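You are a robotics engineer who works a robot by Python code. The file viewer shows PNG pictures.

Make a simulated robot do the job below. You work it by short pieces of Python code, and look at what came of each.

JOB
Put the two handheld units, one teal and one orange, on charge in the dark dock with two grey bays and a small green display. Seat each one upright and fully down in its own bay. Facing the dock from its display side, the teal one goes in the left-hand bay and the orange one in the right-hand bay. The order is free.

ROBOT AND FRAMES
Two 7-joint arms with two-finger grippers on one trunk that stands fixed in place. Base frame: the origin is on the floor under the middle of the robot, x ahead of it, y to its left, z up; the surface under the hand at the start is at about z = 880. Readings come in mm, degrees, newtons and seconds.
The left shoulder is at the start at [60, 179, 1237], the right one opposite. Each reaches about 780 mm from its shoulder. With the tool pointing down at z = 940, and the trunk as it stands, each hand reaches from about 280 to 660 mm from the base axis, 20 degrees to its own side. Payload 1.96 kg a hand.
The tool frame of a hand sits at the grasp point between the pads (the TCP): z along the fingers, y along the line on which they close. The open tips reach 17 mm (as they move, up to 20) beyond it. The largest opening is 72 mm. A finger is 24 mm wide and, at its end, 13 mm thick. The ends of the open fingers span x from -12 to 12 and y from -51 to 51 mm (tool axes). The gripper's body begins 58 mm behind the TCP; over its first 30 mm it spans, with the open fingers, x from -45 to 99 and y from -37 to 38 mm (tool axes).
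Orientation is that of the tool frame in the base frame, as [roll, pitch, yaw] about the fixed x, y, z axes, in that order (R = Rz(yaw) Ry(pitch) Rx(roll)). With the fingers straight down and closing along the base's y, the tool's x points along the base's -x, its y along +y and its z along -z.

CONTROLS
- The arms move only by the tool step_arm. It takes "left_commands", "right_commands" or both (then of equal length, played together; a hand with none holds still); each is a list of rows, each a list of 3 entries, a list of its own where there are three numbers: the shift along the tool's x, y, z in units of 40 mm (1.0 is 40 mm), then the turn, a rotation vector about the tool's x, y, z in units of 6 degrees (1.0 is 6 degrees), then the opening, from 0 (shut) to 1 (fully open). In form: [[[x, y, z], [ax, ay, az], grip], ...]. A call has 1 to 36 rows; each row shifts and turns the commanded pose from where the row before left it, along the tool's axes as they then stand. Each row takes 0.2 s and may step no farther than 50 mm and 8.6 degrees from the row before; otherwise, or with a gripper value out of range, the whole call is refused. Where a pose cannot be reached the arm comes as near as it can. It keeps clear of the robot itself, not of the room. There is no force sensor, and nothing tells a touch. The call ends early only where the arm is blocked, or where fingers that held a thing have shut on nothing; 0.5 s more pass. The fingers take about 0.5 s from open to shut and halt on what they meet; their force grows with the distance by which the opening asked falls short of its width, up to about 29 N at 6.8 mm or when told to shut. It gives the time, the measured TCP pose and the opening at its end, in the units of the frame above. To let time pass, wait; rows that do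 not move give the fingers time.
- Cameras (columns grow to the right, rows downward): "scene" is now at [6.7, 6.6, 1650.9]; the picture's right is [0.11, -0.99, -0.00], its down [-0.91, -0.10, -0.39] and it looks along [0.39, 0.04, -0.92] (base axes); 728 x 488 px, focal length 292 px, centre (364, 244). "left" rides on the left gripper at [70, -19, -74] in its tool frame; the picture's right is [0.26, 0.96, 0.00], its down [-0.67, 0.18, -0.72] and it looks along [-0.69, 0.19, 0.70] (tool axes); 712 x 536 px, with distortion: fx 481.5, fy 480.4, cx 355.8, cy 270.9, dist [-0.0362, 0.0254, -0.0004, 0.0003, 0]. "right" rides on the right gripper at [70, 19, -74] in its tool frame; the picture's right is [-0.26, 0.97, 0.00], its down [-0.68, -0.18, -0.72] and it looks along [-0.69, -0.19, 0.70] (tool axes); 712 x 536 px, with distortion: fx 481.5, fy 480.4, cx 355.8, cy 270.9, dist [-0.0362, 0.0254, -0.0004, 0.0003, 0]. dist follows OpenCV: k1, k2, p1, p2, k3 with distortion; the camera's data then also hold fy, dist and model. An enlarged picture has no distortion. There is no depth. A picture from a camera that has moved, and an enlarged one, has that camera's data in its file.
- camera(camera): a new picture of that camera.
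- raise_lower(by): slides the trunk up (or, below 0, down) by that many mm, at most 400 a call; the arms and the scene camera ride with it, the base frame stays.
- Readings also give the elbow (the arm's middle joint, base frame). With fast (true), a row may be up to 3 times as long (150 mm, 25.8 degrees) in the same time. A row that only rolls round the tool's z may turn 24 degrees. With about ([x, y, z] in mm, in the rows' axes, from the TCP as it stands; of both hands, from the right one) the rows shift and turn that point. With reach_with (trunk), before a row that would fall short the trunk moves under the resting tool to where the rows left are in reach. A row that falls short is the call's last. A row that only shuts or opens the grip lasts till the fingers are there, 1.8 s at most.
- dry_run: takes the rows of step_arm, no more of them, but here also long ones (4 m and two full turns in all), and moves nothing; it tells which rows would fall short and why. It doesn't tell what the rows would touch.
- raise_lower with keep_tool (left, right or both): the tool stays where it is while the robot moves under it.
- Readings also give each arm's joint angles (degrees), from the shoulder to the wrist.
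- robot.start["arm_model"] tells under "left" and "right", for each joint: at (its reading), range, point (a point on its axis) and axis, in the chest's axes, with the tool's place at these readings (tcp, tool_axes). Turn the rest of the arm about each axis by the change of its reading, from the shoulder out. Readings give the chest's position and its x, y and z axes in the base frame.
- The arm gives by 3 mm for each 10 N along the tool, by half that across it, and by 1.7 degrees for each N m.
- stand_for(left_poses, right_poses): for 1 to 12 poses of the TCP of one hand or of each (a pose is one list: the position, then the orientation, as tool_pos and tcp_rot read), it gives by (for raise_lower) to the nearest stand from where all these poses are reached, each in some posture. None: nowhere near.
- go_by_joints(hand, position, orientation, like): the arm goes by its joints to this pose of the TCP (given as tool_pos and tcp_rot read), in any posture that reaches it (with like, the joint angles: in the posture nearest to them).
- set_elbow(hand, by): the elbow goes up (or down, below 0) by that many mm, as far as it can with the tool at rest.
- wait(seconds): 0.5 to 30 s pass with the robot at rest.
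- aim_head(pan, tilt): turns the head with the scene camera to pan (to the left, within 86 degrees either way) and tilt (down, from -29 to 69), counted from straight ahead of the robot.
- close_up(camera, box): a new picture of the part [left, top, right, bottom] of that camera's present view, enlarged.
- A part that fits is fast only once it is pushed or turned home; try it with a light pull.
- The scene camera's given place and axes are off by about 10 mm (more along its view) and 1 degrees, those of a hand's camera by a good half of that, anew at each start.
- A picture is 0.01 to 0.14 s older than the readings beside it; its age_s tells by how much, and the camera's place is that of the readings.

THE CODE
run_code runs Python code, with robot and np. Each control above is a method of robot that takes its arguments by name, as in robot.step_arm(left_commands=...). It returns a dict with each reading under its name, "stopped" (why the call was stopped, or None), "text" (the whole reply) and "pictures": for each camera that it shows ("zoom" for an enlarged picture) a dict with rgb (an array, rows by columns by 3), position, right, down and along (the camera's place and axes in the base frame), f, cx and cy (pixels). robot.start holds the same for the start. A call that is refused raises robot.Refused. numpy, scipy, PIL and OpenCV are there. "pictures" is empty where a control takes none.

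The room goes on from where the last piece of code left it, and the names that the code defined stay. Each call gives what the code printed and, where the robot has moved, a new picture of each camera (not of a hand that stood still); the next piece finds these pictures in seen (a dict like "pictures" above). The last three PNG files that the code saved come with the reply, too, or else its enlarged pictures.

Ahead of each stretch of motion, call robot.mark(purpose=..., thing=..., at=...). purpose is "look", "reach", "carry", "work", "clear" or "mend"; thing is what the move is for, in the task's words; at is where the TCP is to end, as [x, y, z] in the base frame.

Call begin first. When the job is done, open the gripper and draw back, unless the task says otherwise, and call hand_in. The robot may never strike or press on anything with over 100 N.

Request:
begin()

```text
The code runs in /workdir/runs/start0.
time_s: 0.0
left_tool_pos: [450.3, 118.6, 1134.4]
left_tcp_rot: [179.9, -0.1, -180.0]
left_finger_gap: 72.1
left_joint angles: [-7.7, 18.7, 1.1, 107.5, -0.4, 53.7, 9.1]
left_elbow: [180.4, 163.9, 1483.8]
right_tool_pos: [412.0, -274.6, 1131.6]
right_tcp_rot: [180.0, 0.0, 180.0]
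right_finger_gap: 72.0
right_joint angles: [13.0, 13.6, -2.5, 115.3, 0.8, 51.0, -16.0]
right_elbow: [151.3, -202.4, 1493.3]
trunk travel left (down, up): [-782.0, 208.0]
chest position: [2.7, -0.8, 1236.5]
chest axes: [[1.0, 0.0004, -0.0017], [-0.0004, 1.0, 0.0004], [0.0017, -0.0004, 1.0]]
head pan, tilt: [6.5, 66.9]
at 0 s; pictures: scene, right, left
```

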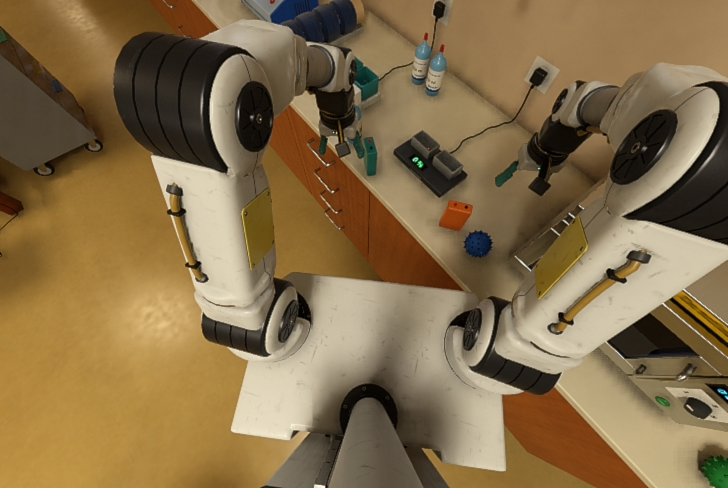

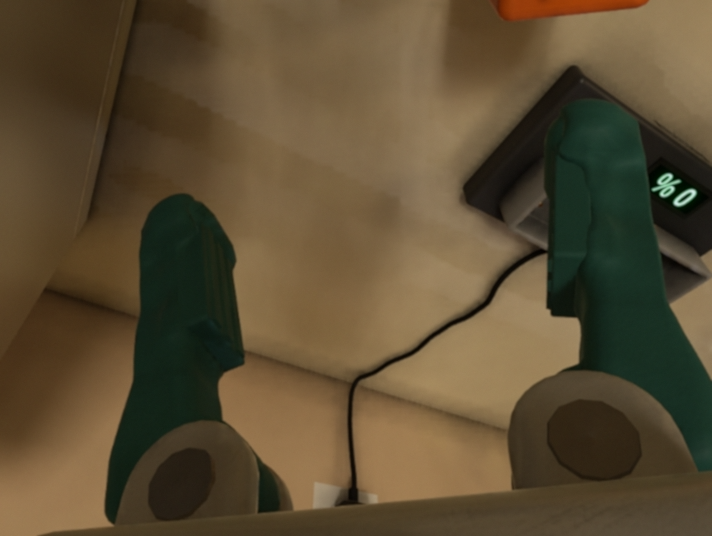

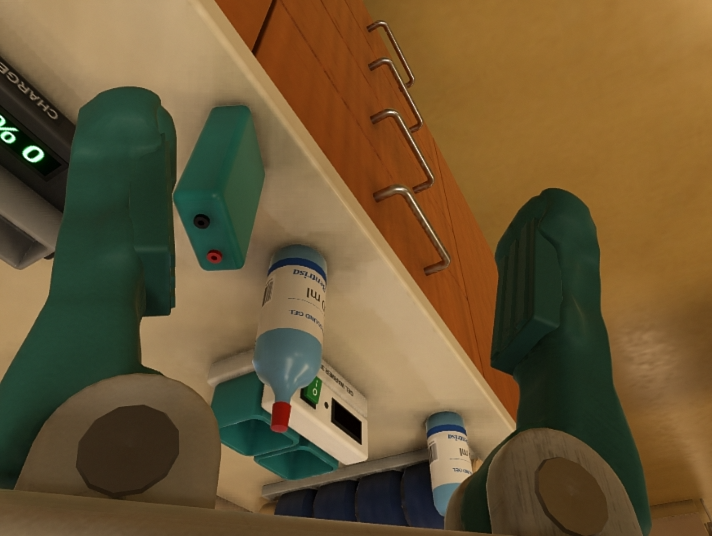

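```python
import numpy as np, json
from PIL import Image
print(robot.start.keys())
for k,v in robot.start['pictures'].items():
    print(k,{a:b for a,b in v.items() if a!='rgb'})
print(robot.start['arm_model'])
z1=robot.close_up(camera='scene',box=[350,110,510,270])
print(z1['text'])
print({a:b for a,b in z1['pictures']['zoom'].items() if a!='rgb'}, z1['pictures']['zoom']['rgb'].shape)
z2=robot.close_up(camera='scene',box=[385,120,475,205])
```

```text
dict_keys(['stopped', 'text', 'time_s', 'left_tool_pos', 'left_tcp_rot', 'left_finger_gap', 'left_joint angles', 'left_elbow', 'right_tool_pos', 'right_tcp_rot', 'right_finger_gap', 'right_joint angles', 'right_elbow', 'trunk travel left (down, up)', 'chest position', 'chest axes', 'head pan, tilt', 'pictures', 'arm_model'])
scene {'position': array([   6.7,    6.6, 1650.9]), 'right': array([ 1.134e-01, -9.936e-01, -6.000e-04]), 'down': array([-0.9143, -0.1041, -0.3914]), 'along': array([ 0.3888,  0.0449, -0.9202]), 'f': 292.3, 'cx': 364.0, 'cy': 244.0, 'age_s': 0.028}
right {'position': array([ 342.4, -255.9, 1205.1]), 'right': array([ 2.611e-01,  9.653e-01, -5.000e-04]), 'down': array([ 0.6758, -0.1824,  0.7142]), 'along': array([ 0.6893, -0.1868, -0.7   ]), 'f': 481.5, 'cx': 355.8, 'cy': 270.9, 'fy': 480.4, 'dist': array([-0.0362,  0.0254, -0.0004,  0.0003,  0.    ]), 'model': 'radial', 'age_s': 0.029}
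left {'position': array([ 379.2,  100.8, 1208.6]), 'right': array([-2.632e-01,  9.648e-01,  9.000e-04]), 'down': array([0.6749, 0.1835, 0.7148]), 'along': array([ 0.6894,  0.1887, -0.6993]), 'f': 481.5, 'cx': 355.8, 'cy': 270.9, 'fy': 480.4, 'dist': array([-0.0362,  0.0254, -0.0004,  0.0003,  0.    ]), 'model': 'radial', 'age_s': 0.039}
{'left': {'at': [-7.71, 18.71, 1.12, 107.54, -0.45, 53.71, 9.06], 'range': [[-129.0, 129.0], [-18.0, 155.0], [-147.0, 147.0], [2.0, 147.0], [-164.0, 164.0], [-115.0, 55.0], [-172.0, 172.0]], 'point': [[58.1, 179.0, -99.6], [57.9, 179.0, 0.4], [83.5, 175.6, 77.2], [175.6, 162.4, 245.2], [275.7, 146.8, 214.0], [445.5, 119.8, 88.4], [445.6, 119.8, 18.4]], 'axis': [[-0.0017, 0.0004, 1.0], [0.1342, 0.991, -0.0002], [-0.3162, 0.0427, -0.9477], [0.1525, 0.9883, -0.0064], [-0.7975, 0.1268, 0.5899], [0.157, 0.9876, -0.0001], [-0.0024, 0.0004, 1.0]], 'slides': [False, False, False, False, False, False, False], 'tcp': [445.9, 119.7, -99.6], 'tool_axes': [[-1.0, -0.0004, -0.0024], [-0.0004, 1.0, -0.0004], [0.0024, -0.0004, -1.0]]}, 'right': {'at': [12.97, 13.64, -2.54, 115.31, 0.83, 51.02, -15.96], 'range': [[-129.0, 129.0], [-18.0, 155.0], [-147.0, 147.0], [2.0, 147.0], [-164.0, 164.0], [-115.0, 55.0], [-172.0, 172.0]], 'point': [[58.1, -178.1, -99.4], [57.9, -178.1, 0.6], [76.4, -182.3, 79.3], [151.9, -201.3, 254.9], [247.9, -228.2, 219.0], [407.3, -273.6, 85.5], [407.5, -273.6, 15.5]], 'axis': [[0.0017, -0.0004, -1.0], [0.2244, 0.9745, 0.0], [0.2281, -0.0525, 0.9722], [0.2661, 0.9639, -0.0104], [0.7491, -0.2136, -0.6271], [0.2749, 0.9615, 0.0009], [0.0026, 0.0002, -1.0]], 'slides': [False, False, False, False, False, False, False], 'tcp': [407.8, -273.6, -102.5], 'tool_axes': [[-1.0, -0.0001, -0.0026], [-0.0001, 1.0, 0.0002], [0.0026, 0.0002, -1.0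]]}}
3.05 times; it has an f, cx and cy of its own
{'position': array([   6.7,    6.6, 1650.9]), 'right': array([ 1.134e-01, -9.936e-01, -6.000e-04]), 'down': array([-0.9143, -0.1041, -0.3914]), 'along': array([ 0.3888,  0.0449, -0.9202]), 'f': 891.4, 'cx': 162.7, 'cy': 408.7, 'age_s': 0.028} (488, 728, 3)
at 0 s; pictures: 002_zoom.png, 003_zoom.png
```

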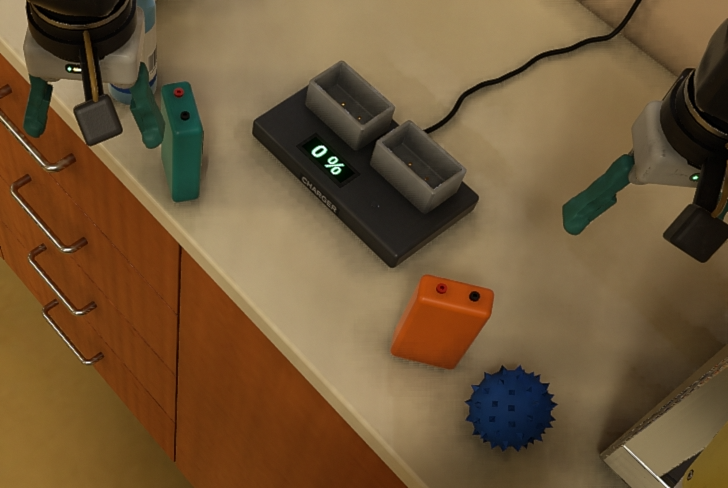

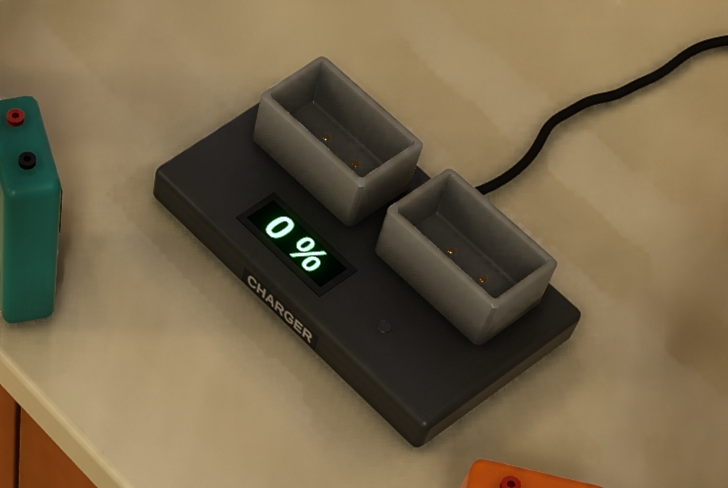

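```python
Z={}
Z['dock']=z2['pictures']['zoom']
Z['teal']=robot.close_up(camera='scene',box=[330,115,410,195])['pictures']['zoom']
Z['orange']=robot.close_up(camera='scene',box=[420,178,500,258])['pictures']['zoom']
Z['tealL']=robot.close_up(camera='left',box=[100,90,340,280])['pictures']['zoom']
for k,v in Z.items(): print(k,{a:b for a,b in v.items() if a!='rgb'})
```

```text
dock {'position': array([   6.7,    6.6, 1650.9]), 'right': array([ 1.134e-01, -9.936e-01, -6.000e-04]), 'down': array([-0.9143, -0.1041, -0.3914]), 'along': array([ 0.3888,  0.0449, -0.9202]), 'f': 1677.9, 'cx': -14.9, 'cy': 711.9, 'age_s': 0.028}
teal {'position': array([   6.7,    6.6, 1650.9]), 'right': array([ 1.134e-01, -9.936e-01, -6.000e-04]), 'down': array([-0.9143, -0.1041, -0.3914]), 'along': array([ 0.3888,  0.0449, -0.9202]), 'f': 1782.8, 'cx': 327.4, 'cy': 786.9, 'age_s': 0.028}
orange {'position': array([   6.7,    6.6, 1650.9]), 'right': array([ 1.134e-01, -9.936e-01, -6.000e-04]), 'down': array([-0.9143, -0.1041, -0.3914]), 'along': array([ 0.3888,  0.0449, -0.9202]), 'f': 1782.8, 'cx': -221.6, 'cy': 402.6, 'age_s': 0.028}
tealL {'position': array([ 379.2,  100.8, 1208.6]), 'right': array([-2.632e-01,  9.648e-01,  9.000e-04]), 'down': array([0.6749, 0.1835, 0.7148]), 'along': array([ 0.6894,  0.1887, -0.6993]), 'f': 1347.8, 'cx': 740.0, 'cy': 512.8, 'age_s': 0.039}
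at 0 s; pictures: 004_zoom.png, 005_zoom.png, 006_zoom.png
```

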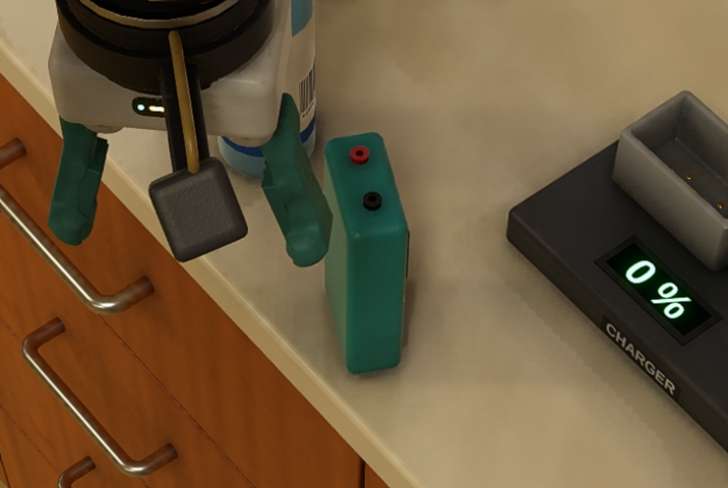

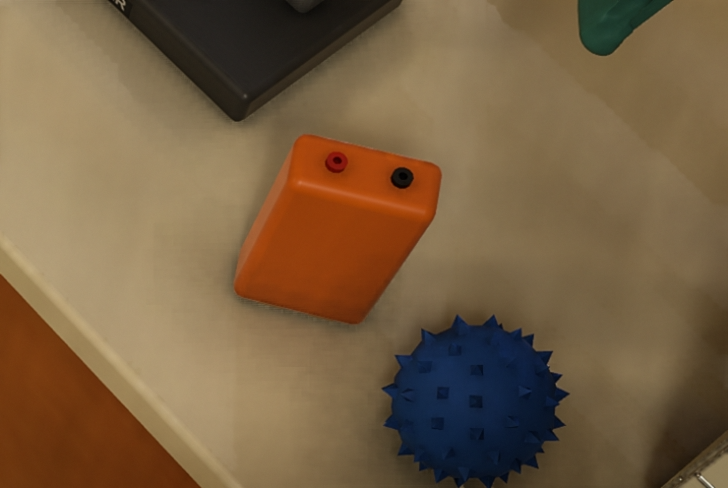

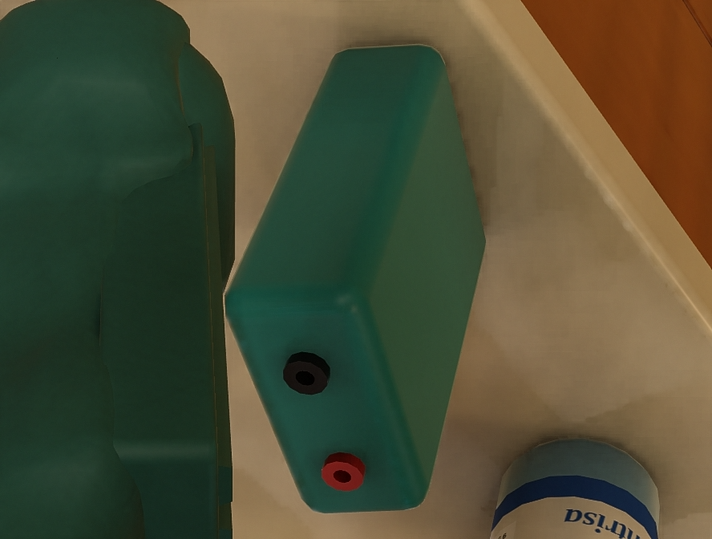

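```python
import cv2
from scipy.spatial.transform import Rotation as Rot
from scipy.optimize import least_squares
np.set_printoptions(precision=2,suppress=True)
def ray(p,u,v):
    fx=p['f']; fy=p.get('fy',fx)
    if 'dist' in p and p['dist'] is not None:
        K=np.array([[fx,0,p['cx']],[0,fy,p['cy']],[0,0,1.]])
        x,y=cv2.undistortPoints(np.array([[[u,v]]],float),K,np.array(p['dist'],float))[0,0]
    else:
        x=(u-p['cx'])/fx; y=(v-p['cy'])/fy
    d=np.array(p['along'])+x*np.array(p['right'])+y*np.array(p['down'])
    return np.array(p['position'],float),d/np.linalg.norm(d)
def onz(p,u,v,z):
    o,d=ray(p,u,v); return o+d*(z-o[2])/d[2]
def tri(obs):
    A=np.zeros((3,3));b=np.zeros(3);rs=[]
    for p,u,v in obs:
        o,d=ray(p,u,v);M=np.eye(3)-np.outer(d,d);A+=M;b+=M@o;rs.append((o,M))
    X=np.linalg.solve(A,b)
    return X,[float(np.linalg.norm(M@(X-o))) for o,M in rs]
def proj(p,X):
    X=np.atleast_2d(np.array(X,float))-np.array(p['position'])
    c=np.stack([X@np.array(p['right']),X@np.array(p['down']),X@np.array(p['along'])],1)
    x=c[:,0]/c[:,2];y=c[:,1]/c[:,2]
    if 'dist' in p and p['dist'] is not None:
        k1,k2,p1,p2,k3=p['dist'];r2=x*x+y*y;k=1+k1*r2+k2*r2*r2+k3*r2**3
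        x,y=x*k+2*p1*x*y+p2*(r2+2*x*x),y*k+p1*(r2+2*y*y)+2*p2*x*y
    return np.stack([p['cx']+p['f']*x,p['cy']+p.get('fy',p['f'])*y],1)
print('red',tri([(Z['teal'],359.5,154),(Z['tealL'],343,475)]))
print('blk',tri([(Z['teal'],372,200),(Z['tealL'],305,377)]))
print('bottom near corners',tri([(Z['teal'],349,373),(Z['tealL'],440,47)]),tri([(Z['teal'],399,366),(Z['tealL'],337,50)]))
Z['dockR']=robot.close_up(camera='right',box=[430,0,712,310])['pictures']['zoom']
Z['dockL']=robot.close_up(camera='left',box=[0,40,200,290])['pictures']['zoom']
Z['bays']=robot.close_up(camera='scene',box=[405,125,470,185])['pictures']['zoom']
```

```text
red (array([651.31,  64.22, 946.89]), [0.05597266173609655, 0.05597266173604861])
blk (array([614.67,  54.18, 953.79]), [1.6405163786160797, 1.6405163786158643])
bottom near corners (array([568.48,  64.35, 869.91]), [6.1537881151222145, 6.1537881151222145]) (array([580.61,  37.74, 863.15]), [5.606620241877285, 5.606620241877286])
at 0 s; pictures: 007_zoom.png, 008_zoom.png, 009_zoom.png
```

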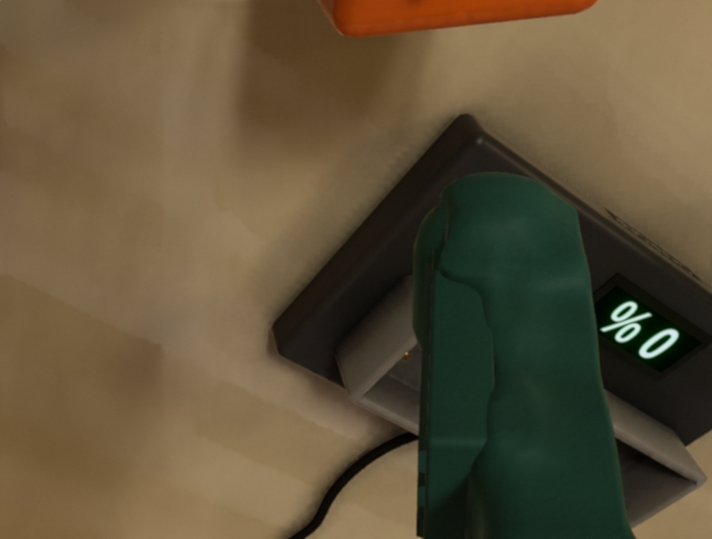

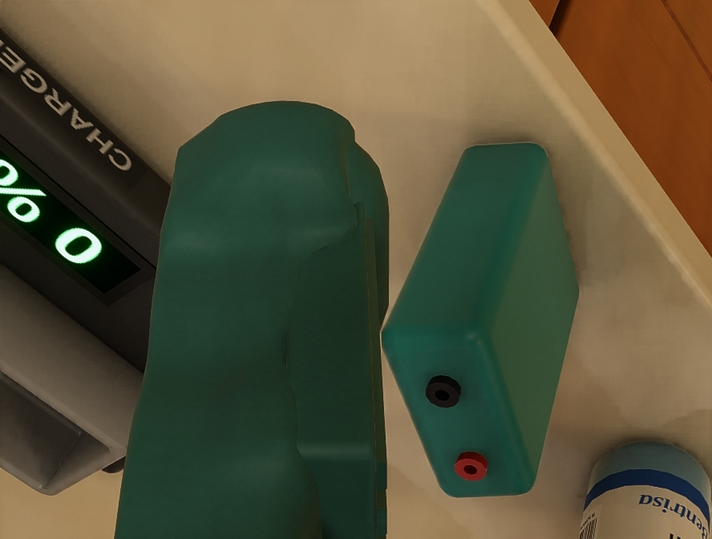

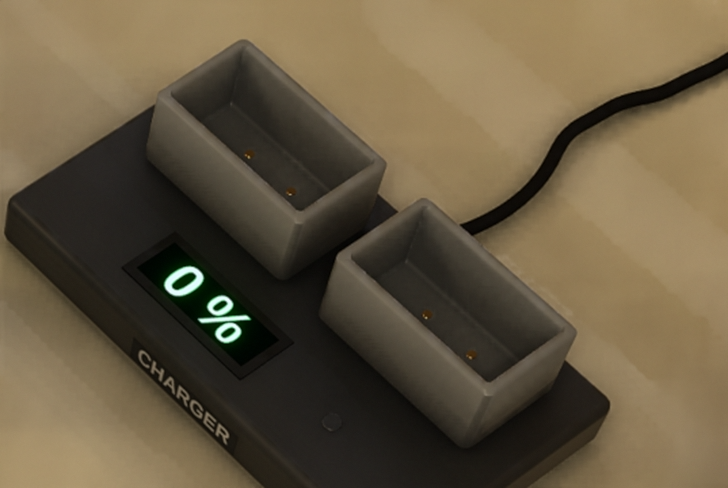

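```python
print('0 LR',tri([(Z['dockR'],657,344),(Z['dockL'],78,245)]))
print('0 all',tri([(Z['dockR'],657,344),(Z['dockL'],78,245),(Z['bays'],183,281)]))
print('0 SR',tri([(Z['dockR'],657,344),(Z['bays'],183,281)]))
print('0 SL',tri([(Z['dockL'],78,245),(Z['bays'],183,281)]))
print('dock corner front right top',tri([(Z['dockR'],479,140),(Z['dock'],421,428)]))
for z in (870,880):
    print(z)
    print(' teal bottom S',onz(Z['teal'],349,373,z),onz(Z['teal'],399,366,z))
    print(' teal bottom L',onz(Z['tealL'],440,47,z),onz(Z['tealL'],337,50,z),onz(Z['tealL'],486,240,z))
    print(' or bottom S',onz(Z['orange'],236,294,z),onz(Z['orange'],360,324,z))
    print(' or R',onz(Z['dockR'],340,36,z+90),onz(Z['dockR'],594,8,z+90))
    print(' dock S',onz(Z['dock'],418,448,z),onz(Z['dock'],154,195,z),onz(Z['dock'],574,335,z))
    print(' dock R',onz(Z['dockR'],466,113,z),onz(Z['dockR'],271,329,z))
for z in (920,930,940):
    print(z,[onz(Z['bays'],u,v,z) for u,v in [(158,92),(243,38),(387,163),(299,222),(337,256),(423,197),(578,333),(488,395)]])
for z in (950,960,970,980):
    print(z,onz(Z['teal'],359.5,154,z),onz(Z['tealL'],343,475,z),onz(Z['teal'],372,200,z),onz(Z['tealL'],305,377,z),onz(Z['orange'],337,160,z),onz(Z['orange'],403,176,z))
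```

```text
0 LR (array([618.18, -72.97, 911.82]), [1.0889277213740878, 1.0889277213741517])
0 all (array([617.95, -77.02, 913.85]), [2.9069801982497356, 5.0052122262382515, 7.198911594181087])
0 SR (array([607.25, -81.97, 927.63]), [1.8456322898949544, 1.845632289894997])
0 SL (array([638.09, -86.67, 889.4 ]), [2.6217801080353396, 2.621780108035419])
dock corner front right top (array([ 494.4 , -159.32,  926.11]), [1.2635182377647143, 1.2635182377649046])
870
 teal bottom S [573.95  60.3  870.  ] [581.38  34.5  870.  ]
 teal bottom L [563.34  68.8  870.  ] [571.38  42.47 870.  ] [620.83  88.66 870.  ]
 or bottom S [ 419.23 -170.91  870.  ] [ 409.72 -230.88  870.  ]
 or R [ 436.51 -209.57  960.  ] [ 447.21 -143.06  960.  ]
 dock S [ 517.6  -170.78  870.  ] [672.56 -15.91 870.  ] [ 601.39 -256.46  870.  ]
 dock R [ 513.7  -145.12  870.  ] [ 599.56 -232.28  870.  ]
880
 teal bottom S [566.69  59.61 880.  ] [574.02  34.14 880.  ]
 teal bottom L [557.9   69.74 880.  ] [565.7   44.19 880.  ] [613.69  89.02 880.  ]
 or bottom S [ 413.94 -168.64  880.  ] [ 404.56 -227.84  880.  ]
 or R [ 432.67 -211.46  970.  ] [ 442.94 -147.67  970.  ]
 dock S [ 511.05 -168.51  880.  ] [664.03 -15.62 880.  ] [ 593.77 -253.1   880.  ]
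 dock R [ 508.59 -148.43  880.  ] [ 591.88 -232.98  880.  ]
920 [array([707.77, -69.23, 920.  ]), array([ 739.53, -101.7 ,  920.  ]), array([ 682.12, -159.79,  920.  ]), array([ 649.26, -126.42,  920.  ]), array([ 634.52, -141.31,  920.  ]), array([ 666.88, -173.85,  920.  ]), array([ 608.49, -232.27,  920.  ]), array([ 576.17, -198.44,  920.  ])]
930 [array([698.18, -68.19, 930.  ]), array([ 729.5 , -100.22,  930.  ]), array([ 672.88, -157.51,  930.  ]), array([ 640.47, -124.6 ,  930.  ]), array([ 625.93, -139.28,  930.  ]), array([ 657.85, -171.38,  930.  ]), array([ 600.25, -229.  ,  930.  ]), array([ 568.37, -195.63,  930.  ])]
940 [array([688.59, -67.15, 940.  ]), array([719.48, -98.74, 940.  ]), array([ 663.64, -155.24,  940.  ]), array([ 631.68, -122.78,  940.  ]), array([ 617.34, -137.26,  940.  ]), array([ 648.81, -168.91,  940.  ]), array([ 592.02, -225.73,  940.  ]), array([ 560.58, -192.82,  940.  ])]
950 [648.53  63.99 950.  ] [648.    64.64 950.  ] [620.15  54.7  950.  ] [615.93  53.49 950.  ] [ 450.25 -197.3   950.  ] [ 445.23 -226.83  950.  ]
960 [639.37  63.17 960.  ] [637.61  66.04 960.  ] [611.4   54.02 960.  ] [606.77  55.32 960.  ] [ 443.93 -194.39  960.  ] [ 438.97 -223.5   960.  ]
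970 [630.22  62.35 970.  ] [627.21  67.43 970.  ] [602.64  53.33 970.  ] [597.62  57.15 970.  ] [ 437.6  -191.48  970.  ] [ 432.71 -220.17  970.  ]
980 [621.06  61.53 980.  ] [616.82  68.83 980.  ] [593.89  52.65 980.  ] [588.46  58.97 980.  ] [ 431.27 -188.57  980.  ] [ 426.46 -216.84  980.  ]
at 0 s; pictures: none, as the robot has not moved
```

```python
def crop(p,box,scale,name,pts=None,lines=None,gain=1.0,grid=20):
    l,t,r,b=box
    im=p['rgb'][t:b,l:r].astype(np.float32)
    im=np.clip(im*gain,0,255).astype(np.uint8)
    im=cv2.resize(im,None,fx=scale,fy=scale,interpolation=cv2.INTER_CUBIC)
    im=np.ascontiguousarray(im)
    T=lambda q:(int(round(((q[0]-l+0.5)*scale-0.5)*16)),int(round(((q[1]-t+0.5)*scale-0.5)*16)))
    if grid:
        for u in range((l//grid+1)*grid,r,grid):
            x=int((u-l+0.5)*scale); cv2.line(im,(x,0),(x,8),(255,255,0),1); cv2.putText(im,str(u),(x-12,20),0,0.35,(255,255,0),1)
        for v in range((t//grid+1)*grid,b,grid):
            y=int((v-t+0.5)*scale); cv2.line(im,(0,y),(8,y),(255,255,0),1); cv2.putText(im,str(v),(10,y+4),0,0.35,(255,255,0),1)
    if lines is not None:
        for a,c in lines:
            if np.all(np.abs(a)<5000) and np.all(np.abs(c)<5000): cv2.line(im,T(a),T(c),(0,255,255),1,cv2.LINE_AA,4)
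    if pts is not None:
        for q in pts:
            if np.all(np.abs(q)<5000): cv2.circle(im,T(q),24,(255,0,255),-1,cv2.LINE_AA,4)
    Image.fromarray(im).save(name)
def avgzoom(cam,box,n=4):
    ps=[robot.close_up(camera=cam,box=box)['pictures']['zoom'] for i in range(n)]
    p=dict(ps[0]); p['rgb']=np.mean([q['rgb'].astype(float) for q in ps],0).round().astype(np.uint8); return p
Z['dock6']=avgzoom('scene',[372,122,493,203])
print({a:b for a,b in Z['dock6'].items() if a!='rgb'})
crop(Z['dock6'],(220,30,430,230),5,'a.png',gain=1.7)
crop(Z['dock6'],(350,150,560,350),5,'b.png',gain=1.7)
crop(Z['orange'],(220,120,460,340),4,'c.png',gain=1.2)
```

```text
{'position': array([   6.7,    6.6, 1650.9]), 'right': array([ 0.11, -0.99, -0.  ]), 'down': array([-0.91, -0.1 , -0.39]), 'along': array([ 0.39,  0.04, -0.92]), 'f': 1758.4, 'cx': -48.1, 'cy': 734.3, 'age_s': 0.028}
at 0 s; pictures: a.png, b.png, c.png
```

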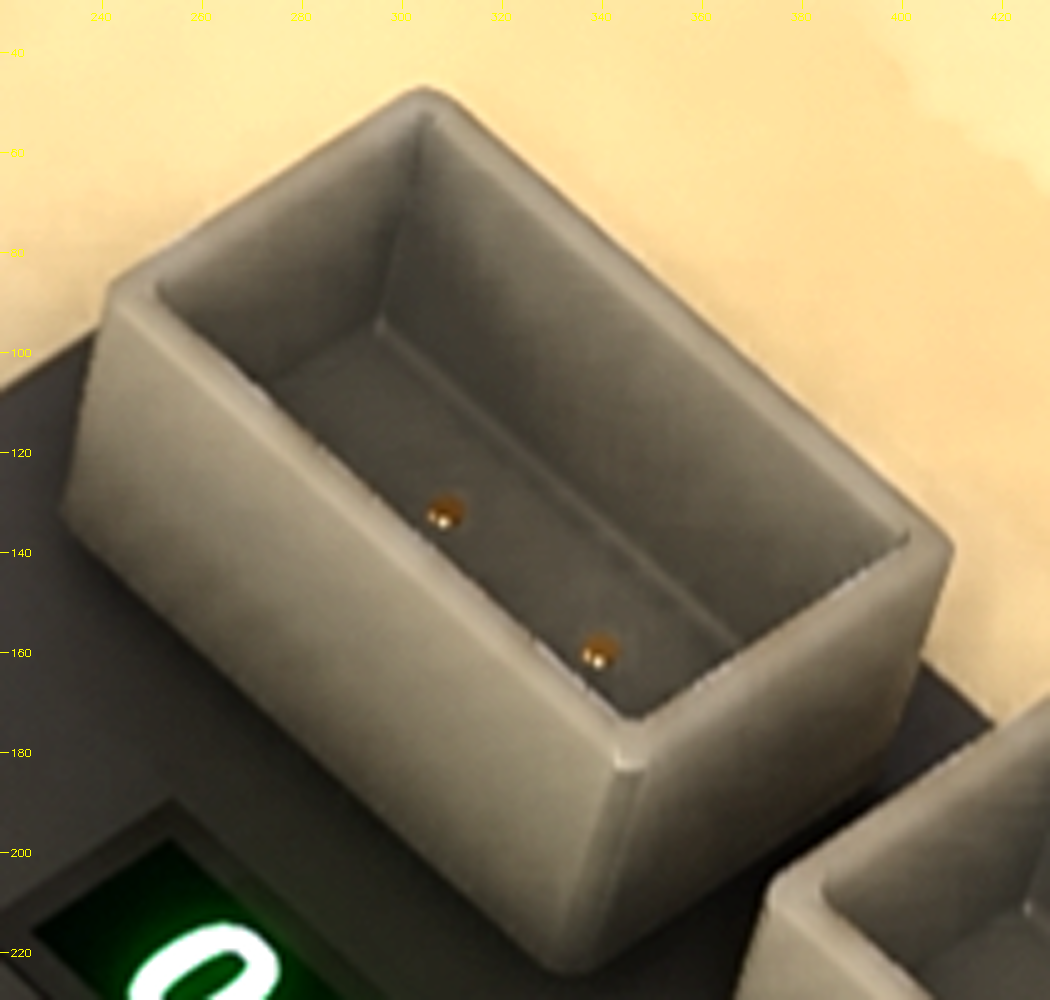

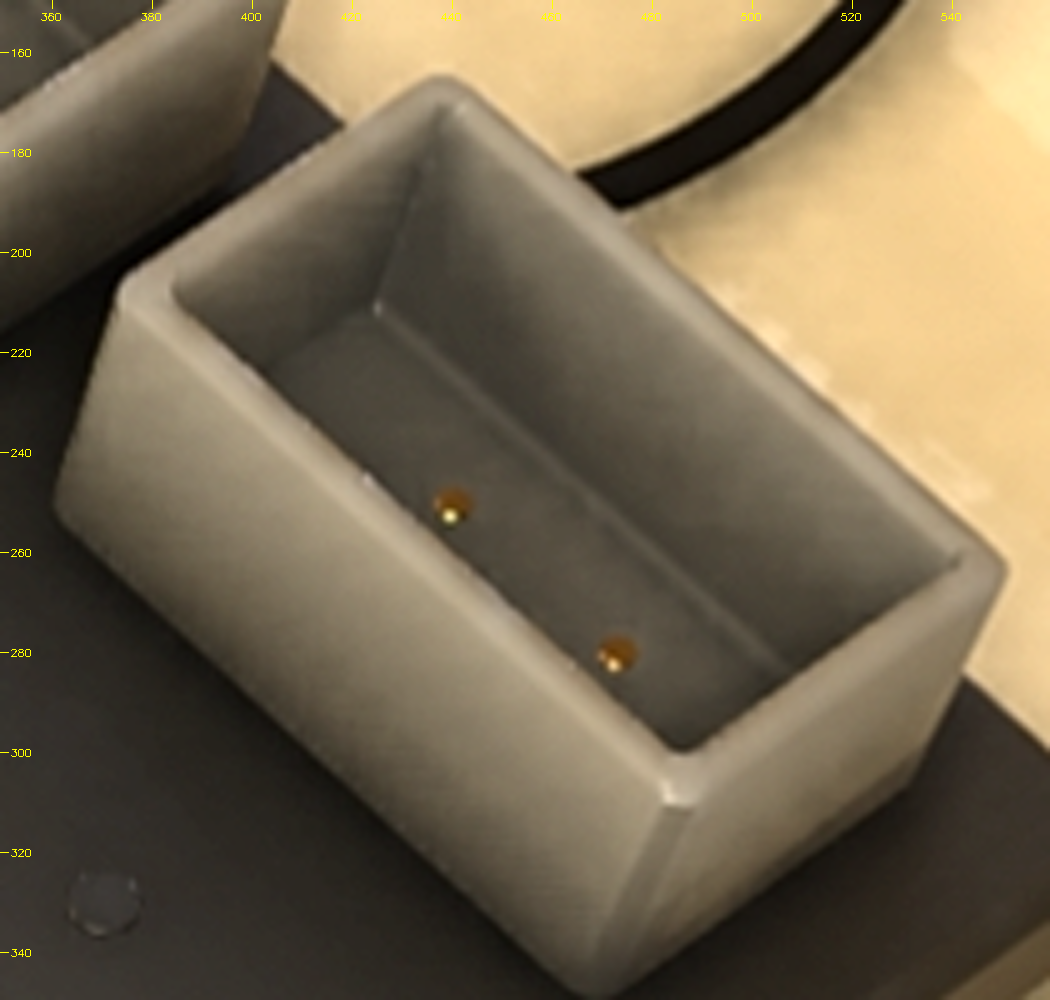

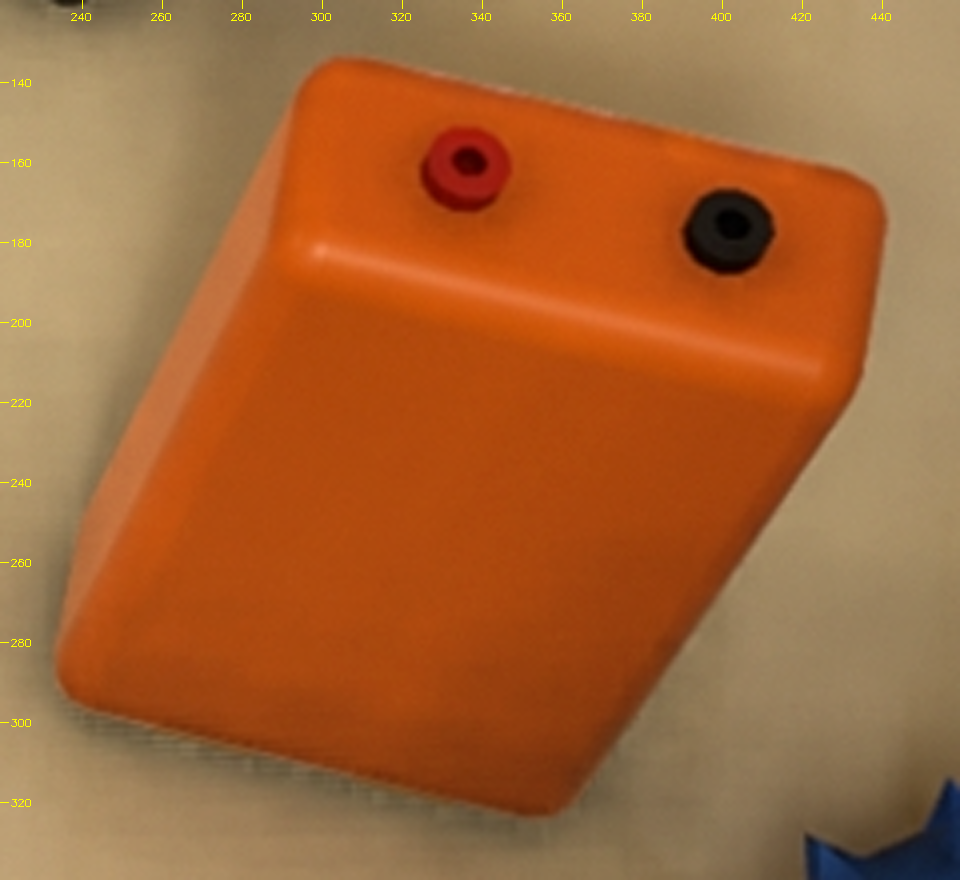

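```python
from scipy.ndimage import map_coordinates, gaussian_filter
def edge(p,a,b,n=12,w=4,trim=0.12):
    a=np.array(a,float);b=np.array(b,float);t=(b-a)/np.linalg.norm(b-a);nn=np.array([-t[1],t[0]])
    im=p['rgb'].astype(float);out=[]
    s=np.arange(-w-1,w+1.01,0.25)
    for f in np.linspace(trim,1-trim,n):
        c=a+(b-a)*f
        prof=0
        for k in (-2,-1,0,1,2):
            q=c[None]+k*t[None]+s[:,None]*nn[None]
            prof=prof+np.stack([map_coordinates(im[...,ch],[q[:,1],q[:,0]],order=1,mode='nearest') for ch in range(3)],1)
        prof=gaussian_filter(prof,(2.5,0))
        g=np.linalg.norm(np.gradient(prof,axis=0),axis=1);g[:4]=0;g[-4:]=0
        out.append((f,s[np.argmax(g)]))
    out=np.array(out)
    r=least_squares(lambda x:x[0]+x[1]*(out[:,0]-.5)-out[:,1],[np.median(out[:,1]),0],loss='cauchy',f_scale=0.3)
    return [a+(b-a)*f+nn*(r.x[0]+r.x[1]*(f-.5)) for f in (trim,1-trim)]
def corr(p,e):
    R=np.stack([p['right'],p['down'],p['along']],1)
    U,_,Vt=np.linalg.svd(R);R=U@Vt
    R2=R@Rot.from_rotvec(np.radians(e[3:6])).as_matrix()
    q=dict(p);q['position']=np.array(p['position'])+R@np.array(e[:3]);q['right'],q['down'],q['along']=R2.T
    q['cx']=p['cx']-0.5;q['cy']=p['cy']-0.5
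    return q
def Rz(a): return Rot.from_euler('z',a,degrees=True).as_matrix()
PR={'S':([0]*6,[6,6,10,.7,.7,.7]),'L':([0]*6,[3.5,3.5,5,.4,.4,.4]),'R':([0]*6,[3.5,3.5,5,.4,.4,.4]),
 'zt':([880],[5]),
 'teal':([605,64,19],[50,50,30]),'orange':([432,-192,80],[50,50,30]),
 'unit':([63,28,95,4,30,3],[10,10,20,1,10,1]),
 'dock':([640,-135,45,100],[50,50,20,20]),
 'bay':([80,44,38,1.5,70,34,2,24],[20,20,20,.7,20,20,5,10]),
 'base':([210,115,20,3,25],[50,50,10,1,20]),
 'zero':([618,-73,2],[30,30,2])}
def boxes(P):
    B={}
    W,T,H,r,js,jh=P['unit'];zt=P['zt'][0]
    for k in ('teal','orange'):
        x,y,a=P[k];B[k]=(np.array([x,y,zt+H/2]),Rz(a),np.array([W,T,H])/2,r)
    x,y,a,pit=P['dock'];R=Rz(a);bl,bw,bh,br,bo=P['base'];L,Wd,Hh,rr=P['bay'][:4]
    B['base']=(np.array([x,y,zt+bh/2])+R[:,1]*bo,R,np.array([bl,bw,bh])/2,br)
    for k,s in (('bayL',1),('bayR',-1)):
        B[k]=(np.array([x,y,zt+bh+Hh/2])+R[:,0]*s*pit/2,R,np.array([L,Wd,Hh])/2,rr)
    return B
def point(P,B,n):
    if n[0]=='jack':
        c,R,h,r=B[n[1]];return c+R@np.array([n[2]*P['unit'][4]/2,0,h[2]+P['unit'][5]])
    if n[0]=='in':
        c,R,h,r=B[n[1]];return c+R@np.array([n[2]*P['bay'][4]/2,n[3]*P['bay'][5]/2,h[2]])
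    if n[0]=='pin':
        c,R,h,r=B[n[1]];return c+R@np.array([n[2]*P['bay'][7]/2,0,-h[2]+P['bay'][6]])
    if n[0]=='zero':
        return np.array([P['zero'][0],P['zero'][1],P['zt'][0]+P['base'][2]+P['zero'][2]])
    if n[0]=='free': return np.array(P[n[1]])
E=[];Q=[]
def addE(pn,cam,box,ax,a,b,w=4,sig=0.7):
    E.append((pn,cam,box,ax,edge(Z[pn],a,b,w=w) if w else [np.array(a,float),np.array(b,float)],sig))
def addP(pn,cam,n,u,v,sig=1.0): Q.append((pn,cam,n,np.array([u,v],float),sig))
def unpack(x):
    P={};i=0
    for k,(m,s) in PR.items(): P[k]=x[i:i+len(m)];i+=len(m)
    return P
def resid(x,det=False):
    P=unpack(x);B=boxes(P);out=[];C={};D=[]
    def cam(pn,c):
        if pn not in C:
            e=np.array(P[c],float)
            k='d_'+Z[pn].get('grp','')
            if k in P: e=e+P[k]
            C[pn]=corr(Z[pn],e)
        return C[pn]
    for pn,c,b,ax,pts,sig in E:
        p=cam(pn,c);cc,R,h,r=B[b];rr=[]
        for q in pts:
            o,d=ray(p,*q);n=np.cross(d,R[:,ax]);n/=np.linalg.norm(n)
            if n@(o-cc)<0:n=-n
            e=n@(o-cc)-(np.abs(n@R)@(h-r)+r)
            rr.append(e);out.append(e/np.hypot(sig*np.linalg.norm(o-cc)/p['f'],0.15))
        D.append((pn,b,ax,np.round(pts[0]),np.array(rr)))
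    for pn,c,n,q,sig in Q:
        e=proj(cam(pn,c),point(P,B,n))[0]-q;out+=list(e/sig);D.append((pn,n,e))
    for k,(m,s) in PR.items(): out+=list((P[k]-np.array(m))/np.array(s))
    return D if det else np.array(out)
P={}
def fit(show=True,det=True):
    global P,SD
    x0=np.concatenate([np.array(P[k] if k in P else m,float) for k,(m,s) in PR.items()])
    r=least_squares(resid,x0,loss='soft_l1',f_scale=2,x_scale=1.0,diff_step=None)
    P=unpack(r.x);SD=unpack(np.sqrt(np.diag(np.linalg.inv(r.jac.T@r.jac))))
    if show:
        print('cost',r.cost)
        for k in P:print(k,P[k],'+-',SD[k])
    if det:
        for d in resid(r.x,True):print(d)
def wire(p,bx):
    c,R,h,r=bx;L=[]
    for ax in range(3):
        for s1 in(-1,1):
            for s2 in (-1,1):
                a=np.zeros(3);o=[i for i in range(3) if i!=ax];a[o[0]]=s1;a[o[1]]=s2;b=a.copy();a[ax]=-1;b[ax]=1
                q=proj(p,[c+R@(a*h),c+R@(b*h)]);L.append((q[0],q[1]))
    return L
ca=lambda u,v:(220+(u+.5)/5-.5,30+(v+.5)/5-.5)
cb=lambda u,v:(350+(u+.5)/5-.5,150+(v+.5)/5-.5)
cc=lambda u,v:(220+(u+.5)/4-.5,120+(v+.5)/4-.5)
# bays (scene)
addE('dock6','S','bayL',1,ca(112,283),ca(415,89),2);addE('dock6','S','bayL',0,ca(445,93),ca(950,537),2)
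addE('dock6','S','bayL',2,ca(954,552),ca(920,655),2);addE('dock6','S','bayL',2,ca(100,330),ca(62,510),2)
addE('dock6','S','bayL',0,ca(68,528),ca(545,968),2)
addE('dock6','S','bayR',1,cb(125,277),cb(425,80),2);addE('dock6','S','bayR',0,cb(462,80),cb(1002,558),2)
addE('dock6','S','bayR',2,cb(1008,575),cb(962,675),2);addE('dock6','S','bayR',2,cb(117,292),cb(53,500),2)
addE('dock6','S','bayR',0,cb(60,520),cb(570,990),2);addE('dock6','S','bayR',1,cb(615,992),cb(905,787),2)
for b,f,pts,pins in (('bayL',ca,[(155,289),(428,110),(912,538),(636,724)],[(446,513),(600,652)]),('bayR',cb,[(170,290),(446,102),(964,560),(684,757)],[(453,506),(617,655)])):
    for (s1,s2),q in zip([(1,1),(1,-1),(-1,-1),(-1,1)],pts): addP('dock6','S',('in',b,s1,s2),*f(*q))
    for s,q in zip((1,-1),pins): addP('dock6','S',('pin',b,s),*f(*q))
# base
addE('dock','S','base',1,(160,166),(258,104));addE('dock','S','base',0,(155,197),(414,446));addE('dock','S','base',1,(424,446),(571,338));addE('dock','S','base',0,(551,285),(579,311))
addE('dockR','R','base',1,(459,117),(273,325));addE('dockR','R','base',0,(277,354),(341,386));addE('dockR','R','base',0,(490,132),(710,272),6)
addE('dockL','L','base',0,(2,30),(170,186))
addP('dockR','R',('zero',),657,344,2);addP('dockL','L',('zero',),78,245,2);addP('bays','S',('zero',),183,281,2)
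# orange
addE('orange','S','orange',0,cc(360,58),cc(855,173));addE('orange','S','orange',1,cc(887,215),cc(864,370));addE('orange','S','orange',2,cc(855,395),cc(570,805))
addE('orange','S','orange',0,cc(80,704),cc(535,817));addE('orange','S','orange',2,cc(293,100),cc(85,515));addE('orange','S','orange',1,cc(82,525),cc(56,660))
addP('orange','S',('jack','orange',1),*cc(468,160));addP('orange','S',('jack','orange',-1),*cc(733,224))
addE('dockR','R','orange',0,(345,37),(585,12))
# teal
addE('teal','S','teal',1,(330,139),(378,132));addE('teal','S','teal',0,(384,139),(408,225));addE('teal','S','teal',2,(406,285),(401,360));addE('teal','S','teal',1,(352,374),(396,368));addE('teal','S','teal',0,(325,285),(346,368))
addE('tealL','L','teal',1,(340,49),(432,44));addE('tealL','L','teal',0,(444,58),(486,235));addE('tealL','L','teal',2,(485,248),(427,497));addE('tealL','L','teal',1,(415,508),(318,512));addE('tealL','L','teal',0,(305,503),(228,320));addE('tealL','L','teal',2,(228,288),(332,58))
addP('teal','S',('jack','teal',1),359.5,154);addP('teal','S',('jack','teal',-1),372,200)
addP('tealL','L',('jack','teal',1),342,476);addP('tealL','L',('jack','teal',-1),305,378)
fit()
B=boxes(P)
for pn,c,nm in (('dockR','R','a.png'),('dockL','L','b.png'),('dock','S','c.png')):
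    p=corr(Z[pn],P[c]);h,w=p['rgb'].shape[:2]
    crop(p,(0,0,w,h),1.5,nm,lines=sum([wire(p,B[k]) for k in B],[]),gain=1.5,grid=50)
```

```text
cost 62.785636588057606
S [-3.92  3.8   3.69  0.13 -0.32 -0.48] +- [3.73 3.51 6.22 0.19 0.18 0.27]
L [ 0.04 -0.85  4.53 -0.15 -0.19 -0.31] +- [2.85 2.65 3.45 0.24 0.26 0.24]
R [-1.32  1.35 -0.49  0.07 -0.34 -0.09] +- [3.07 2.76 3.48 0.27 0.38 0.3 ]
zt [883.94] +- [4.06]
teal [589.56  66.6   18.62] +- [4.1  2.98 0.38]
orange [ 417.3  -187.65   80.94] +- [3.23 3.   0.48]
unit [ 62.7   28.91 107.36   4.9   27.88   3.33] +- [0.72 0.49 1.26 0.84 0.42 0.39]
dock [ 635.59 -133.92   45.35   98.7 ] +- [4.54 3.06 0.3  1.01]
bay [79.95 45.43 35.33  0.93 72.17 38.39 11.06 23.72] +- [0.91 0.82 0.62 0.7  0.82 0.57 0.59 0.9 ]
base [216.24 116.68  23.21   2.82  20.09] +- [2.43 1.84 1.5  0.92 0.6 ]
zero [622.61 -73.79   1.02] +- [4.46 2.99 1.63]
('dock6', 'bayL', 1, array([249.,  81.]), array([0.04, 0.19]))
('dock6', 'bayL', 0, array([321.,  58.]), array([0.18, 0.06]))
('dock6', 'bayL', 2, array([410., 143.]), array([-0.36, -0.44]))
('dock6', 'bayL', 2, array([238., 100.]), array([ 0.28, -0.06]))
('dock6', 'bayL', 0, array([244., 146.]), array([ 0.01, -0.  ]))
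('dock6', 'bayR', 1, array([382., 200.]), array([0.46, 0.29]))
('dock6', 'bayR', 0, array([455., 177.]), array([0.04, 0.04]))
('dock6', 'bayR', 2, array([550., 267.]), array([-0.17, -0.14]))
('dock6', 'bayR', 2, array([372., 213.]), array([ 0.1 , -0.03]))
('dock6', 'bayR', 0, array([374., 265.]), array([0.03, 0.07]))
('dock6', 'bayR', 1, array([480., 343.]), array([-0.09, -0.06]))
('dock', 'base', 1, array([172., 158.]), array([ 0.05, -0.1 ]))
('dock', 'base', 0, array([186., 227.]), array([-0.06,  0.21]))
('dock', 'base', 1, array([441., 432.]), array([0.01, 0.2 ]))
('dock', 'base', 0, array([555., 288.]), array([0.1, 0.1]))
('dockR', 'base', 1, array([435., 140.]), array([-0.42,  0.23]))
('dockR', 'base', 0, array([285., 357.]), array([-0.14, -0.01]))
('dockR', 'base', 0, array([514., 153.]), array([-1.61,  0.84]))
('dockL', 'base', 0, array([22., 49.]), array([ 0.08, -0.05]))
('orange', 'orange', 0, array([324., 138.]), array([-0.21,  0.04]))
('orange', 'orange', 1, array([441., 178.]), array([0.07, 0.12]))
('orange', 'orange', 2, array([425., 231.]), array([0.11, 0.04]))
('orange', 'orange', 0, array([253., 299.]), array([0.  , 0.01]))
('orange', 'orange', 2, array([286., 157.]), array([0.09, 0.01]))
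('orange', 'orange', 1, array([239., 255.]), array([0.19, 0.1 ]))
('dockR', 'orange', 0, array([374.,  35.]), array([-0.13,  0.02]))
('teal', 'teal', 1, array([336., 138.]), array([-0.05, -0.02]))
('teal', 'teal', 0, array([386., 150.]), array([0.1 , 0.19]))
('teal', 'teal', 2, array([403., 294.]), array([-0.45, -0.39]))
('teal', 'teal', 1, array([357., 374.]), array([-0.11, -0.1 ]))
('teal', 'teal', 0, array([327., 295.]), array([ 0.02, -0.1 ]))
('tealL', 'teal', 1, array([351.,  49.]), array([-0.06,  0.04]))
('tealL', 'teal', 0, array([448.,  79.]), array([-0.02,  0.1 ]))
('tealL', 'teal', 2, array([477., 278.]), array([-0.02,  0.02]))
('tealL', 'teal', 1, array([403., 509.]), array([-0.11, -0.03]))
('tealL', 'teal', 0, array([294., 482.]), array([0.09, 0.17]))
('tealL', 'teal', 2, array([241., 261.]), array([-0.02, -0.02]))
('dock6', ('in', 'bayL', 1, 1), array([ 0.2 , -0.11]))
('dock6', ('in', 'bayL', 1, -1), array([0.35, 0.27]))
('dock6', ('in', 'bayL', -1, -1), array([ 0.29, -0.1 ]))
('dock6', ('in', 'bayL', -1, 1), array([ 0.36, -0.09]))
('dock6', ('pin', 'bayL', 1), array([-7.13, -0.86]))
('dock6', ('pin', 'bayL', -1), array([-7.04, -0.78]))
('dock6', ('in', 'bayR', 1, 1), array([ 0.23, -0.18]))
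('dock6', ('in', 'bayR', 1, -1), array([ 0.28, -0.49]))
('dock6', ('in', 'bayR', -1, -1), array([ 0.31, -0.79]))
('dock6', ('in', 'bayR', -1, 1), array([ 0.73, -0.29]))
('dock6', ('pin', 'bayR', 1), array([-6.65, -0.43]))
('dock6', ('pin', 'bayR', -1), array([-6.4 , -0.41]))
('dockR', ('zero',), array([ 0.84, -1.25]))
('dockL', ('zero',), array([0.3 , 0.52]))
('bays', ('zero',), array([ 1.69, -0.37]))
('orange', ('jack', 'orange', 1), array([-0.17,  0.7 ]))
('orange', ('jack', 'orange', -1), array([-0.31,  0.6 ]))
('teal', ('jack', 'teal', 1), array([-0.67, -0.62]))
('teal', ('jack', 'teal', -1), array([-0.7 , -0.61]))
('tealL', ('jack', 'teal', 1), array([-0.34, -0.02]))
('tealL', ('jack', 'teal', -1), array([-0.14, -0.19]))
at 0 s; pictures: a.png, b.png, c.png
```

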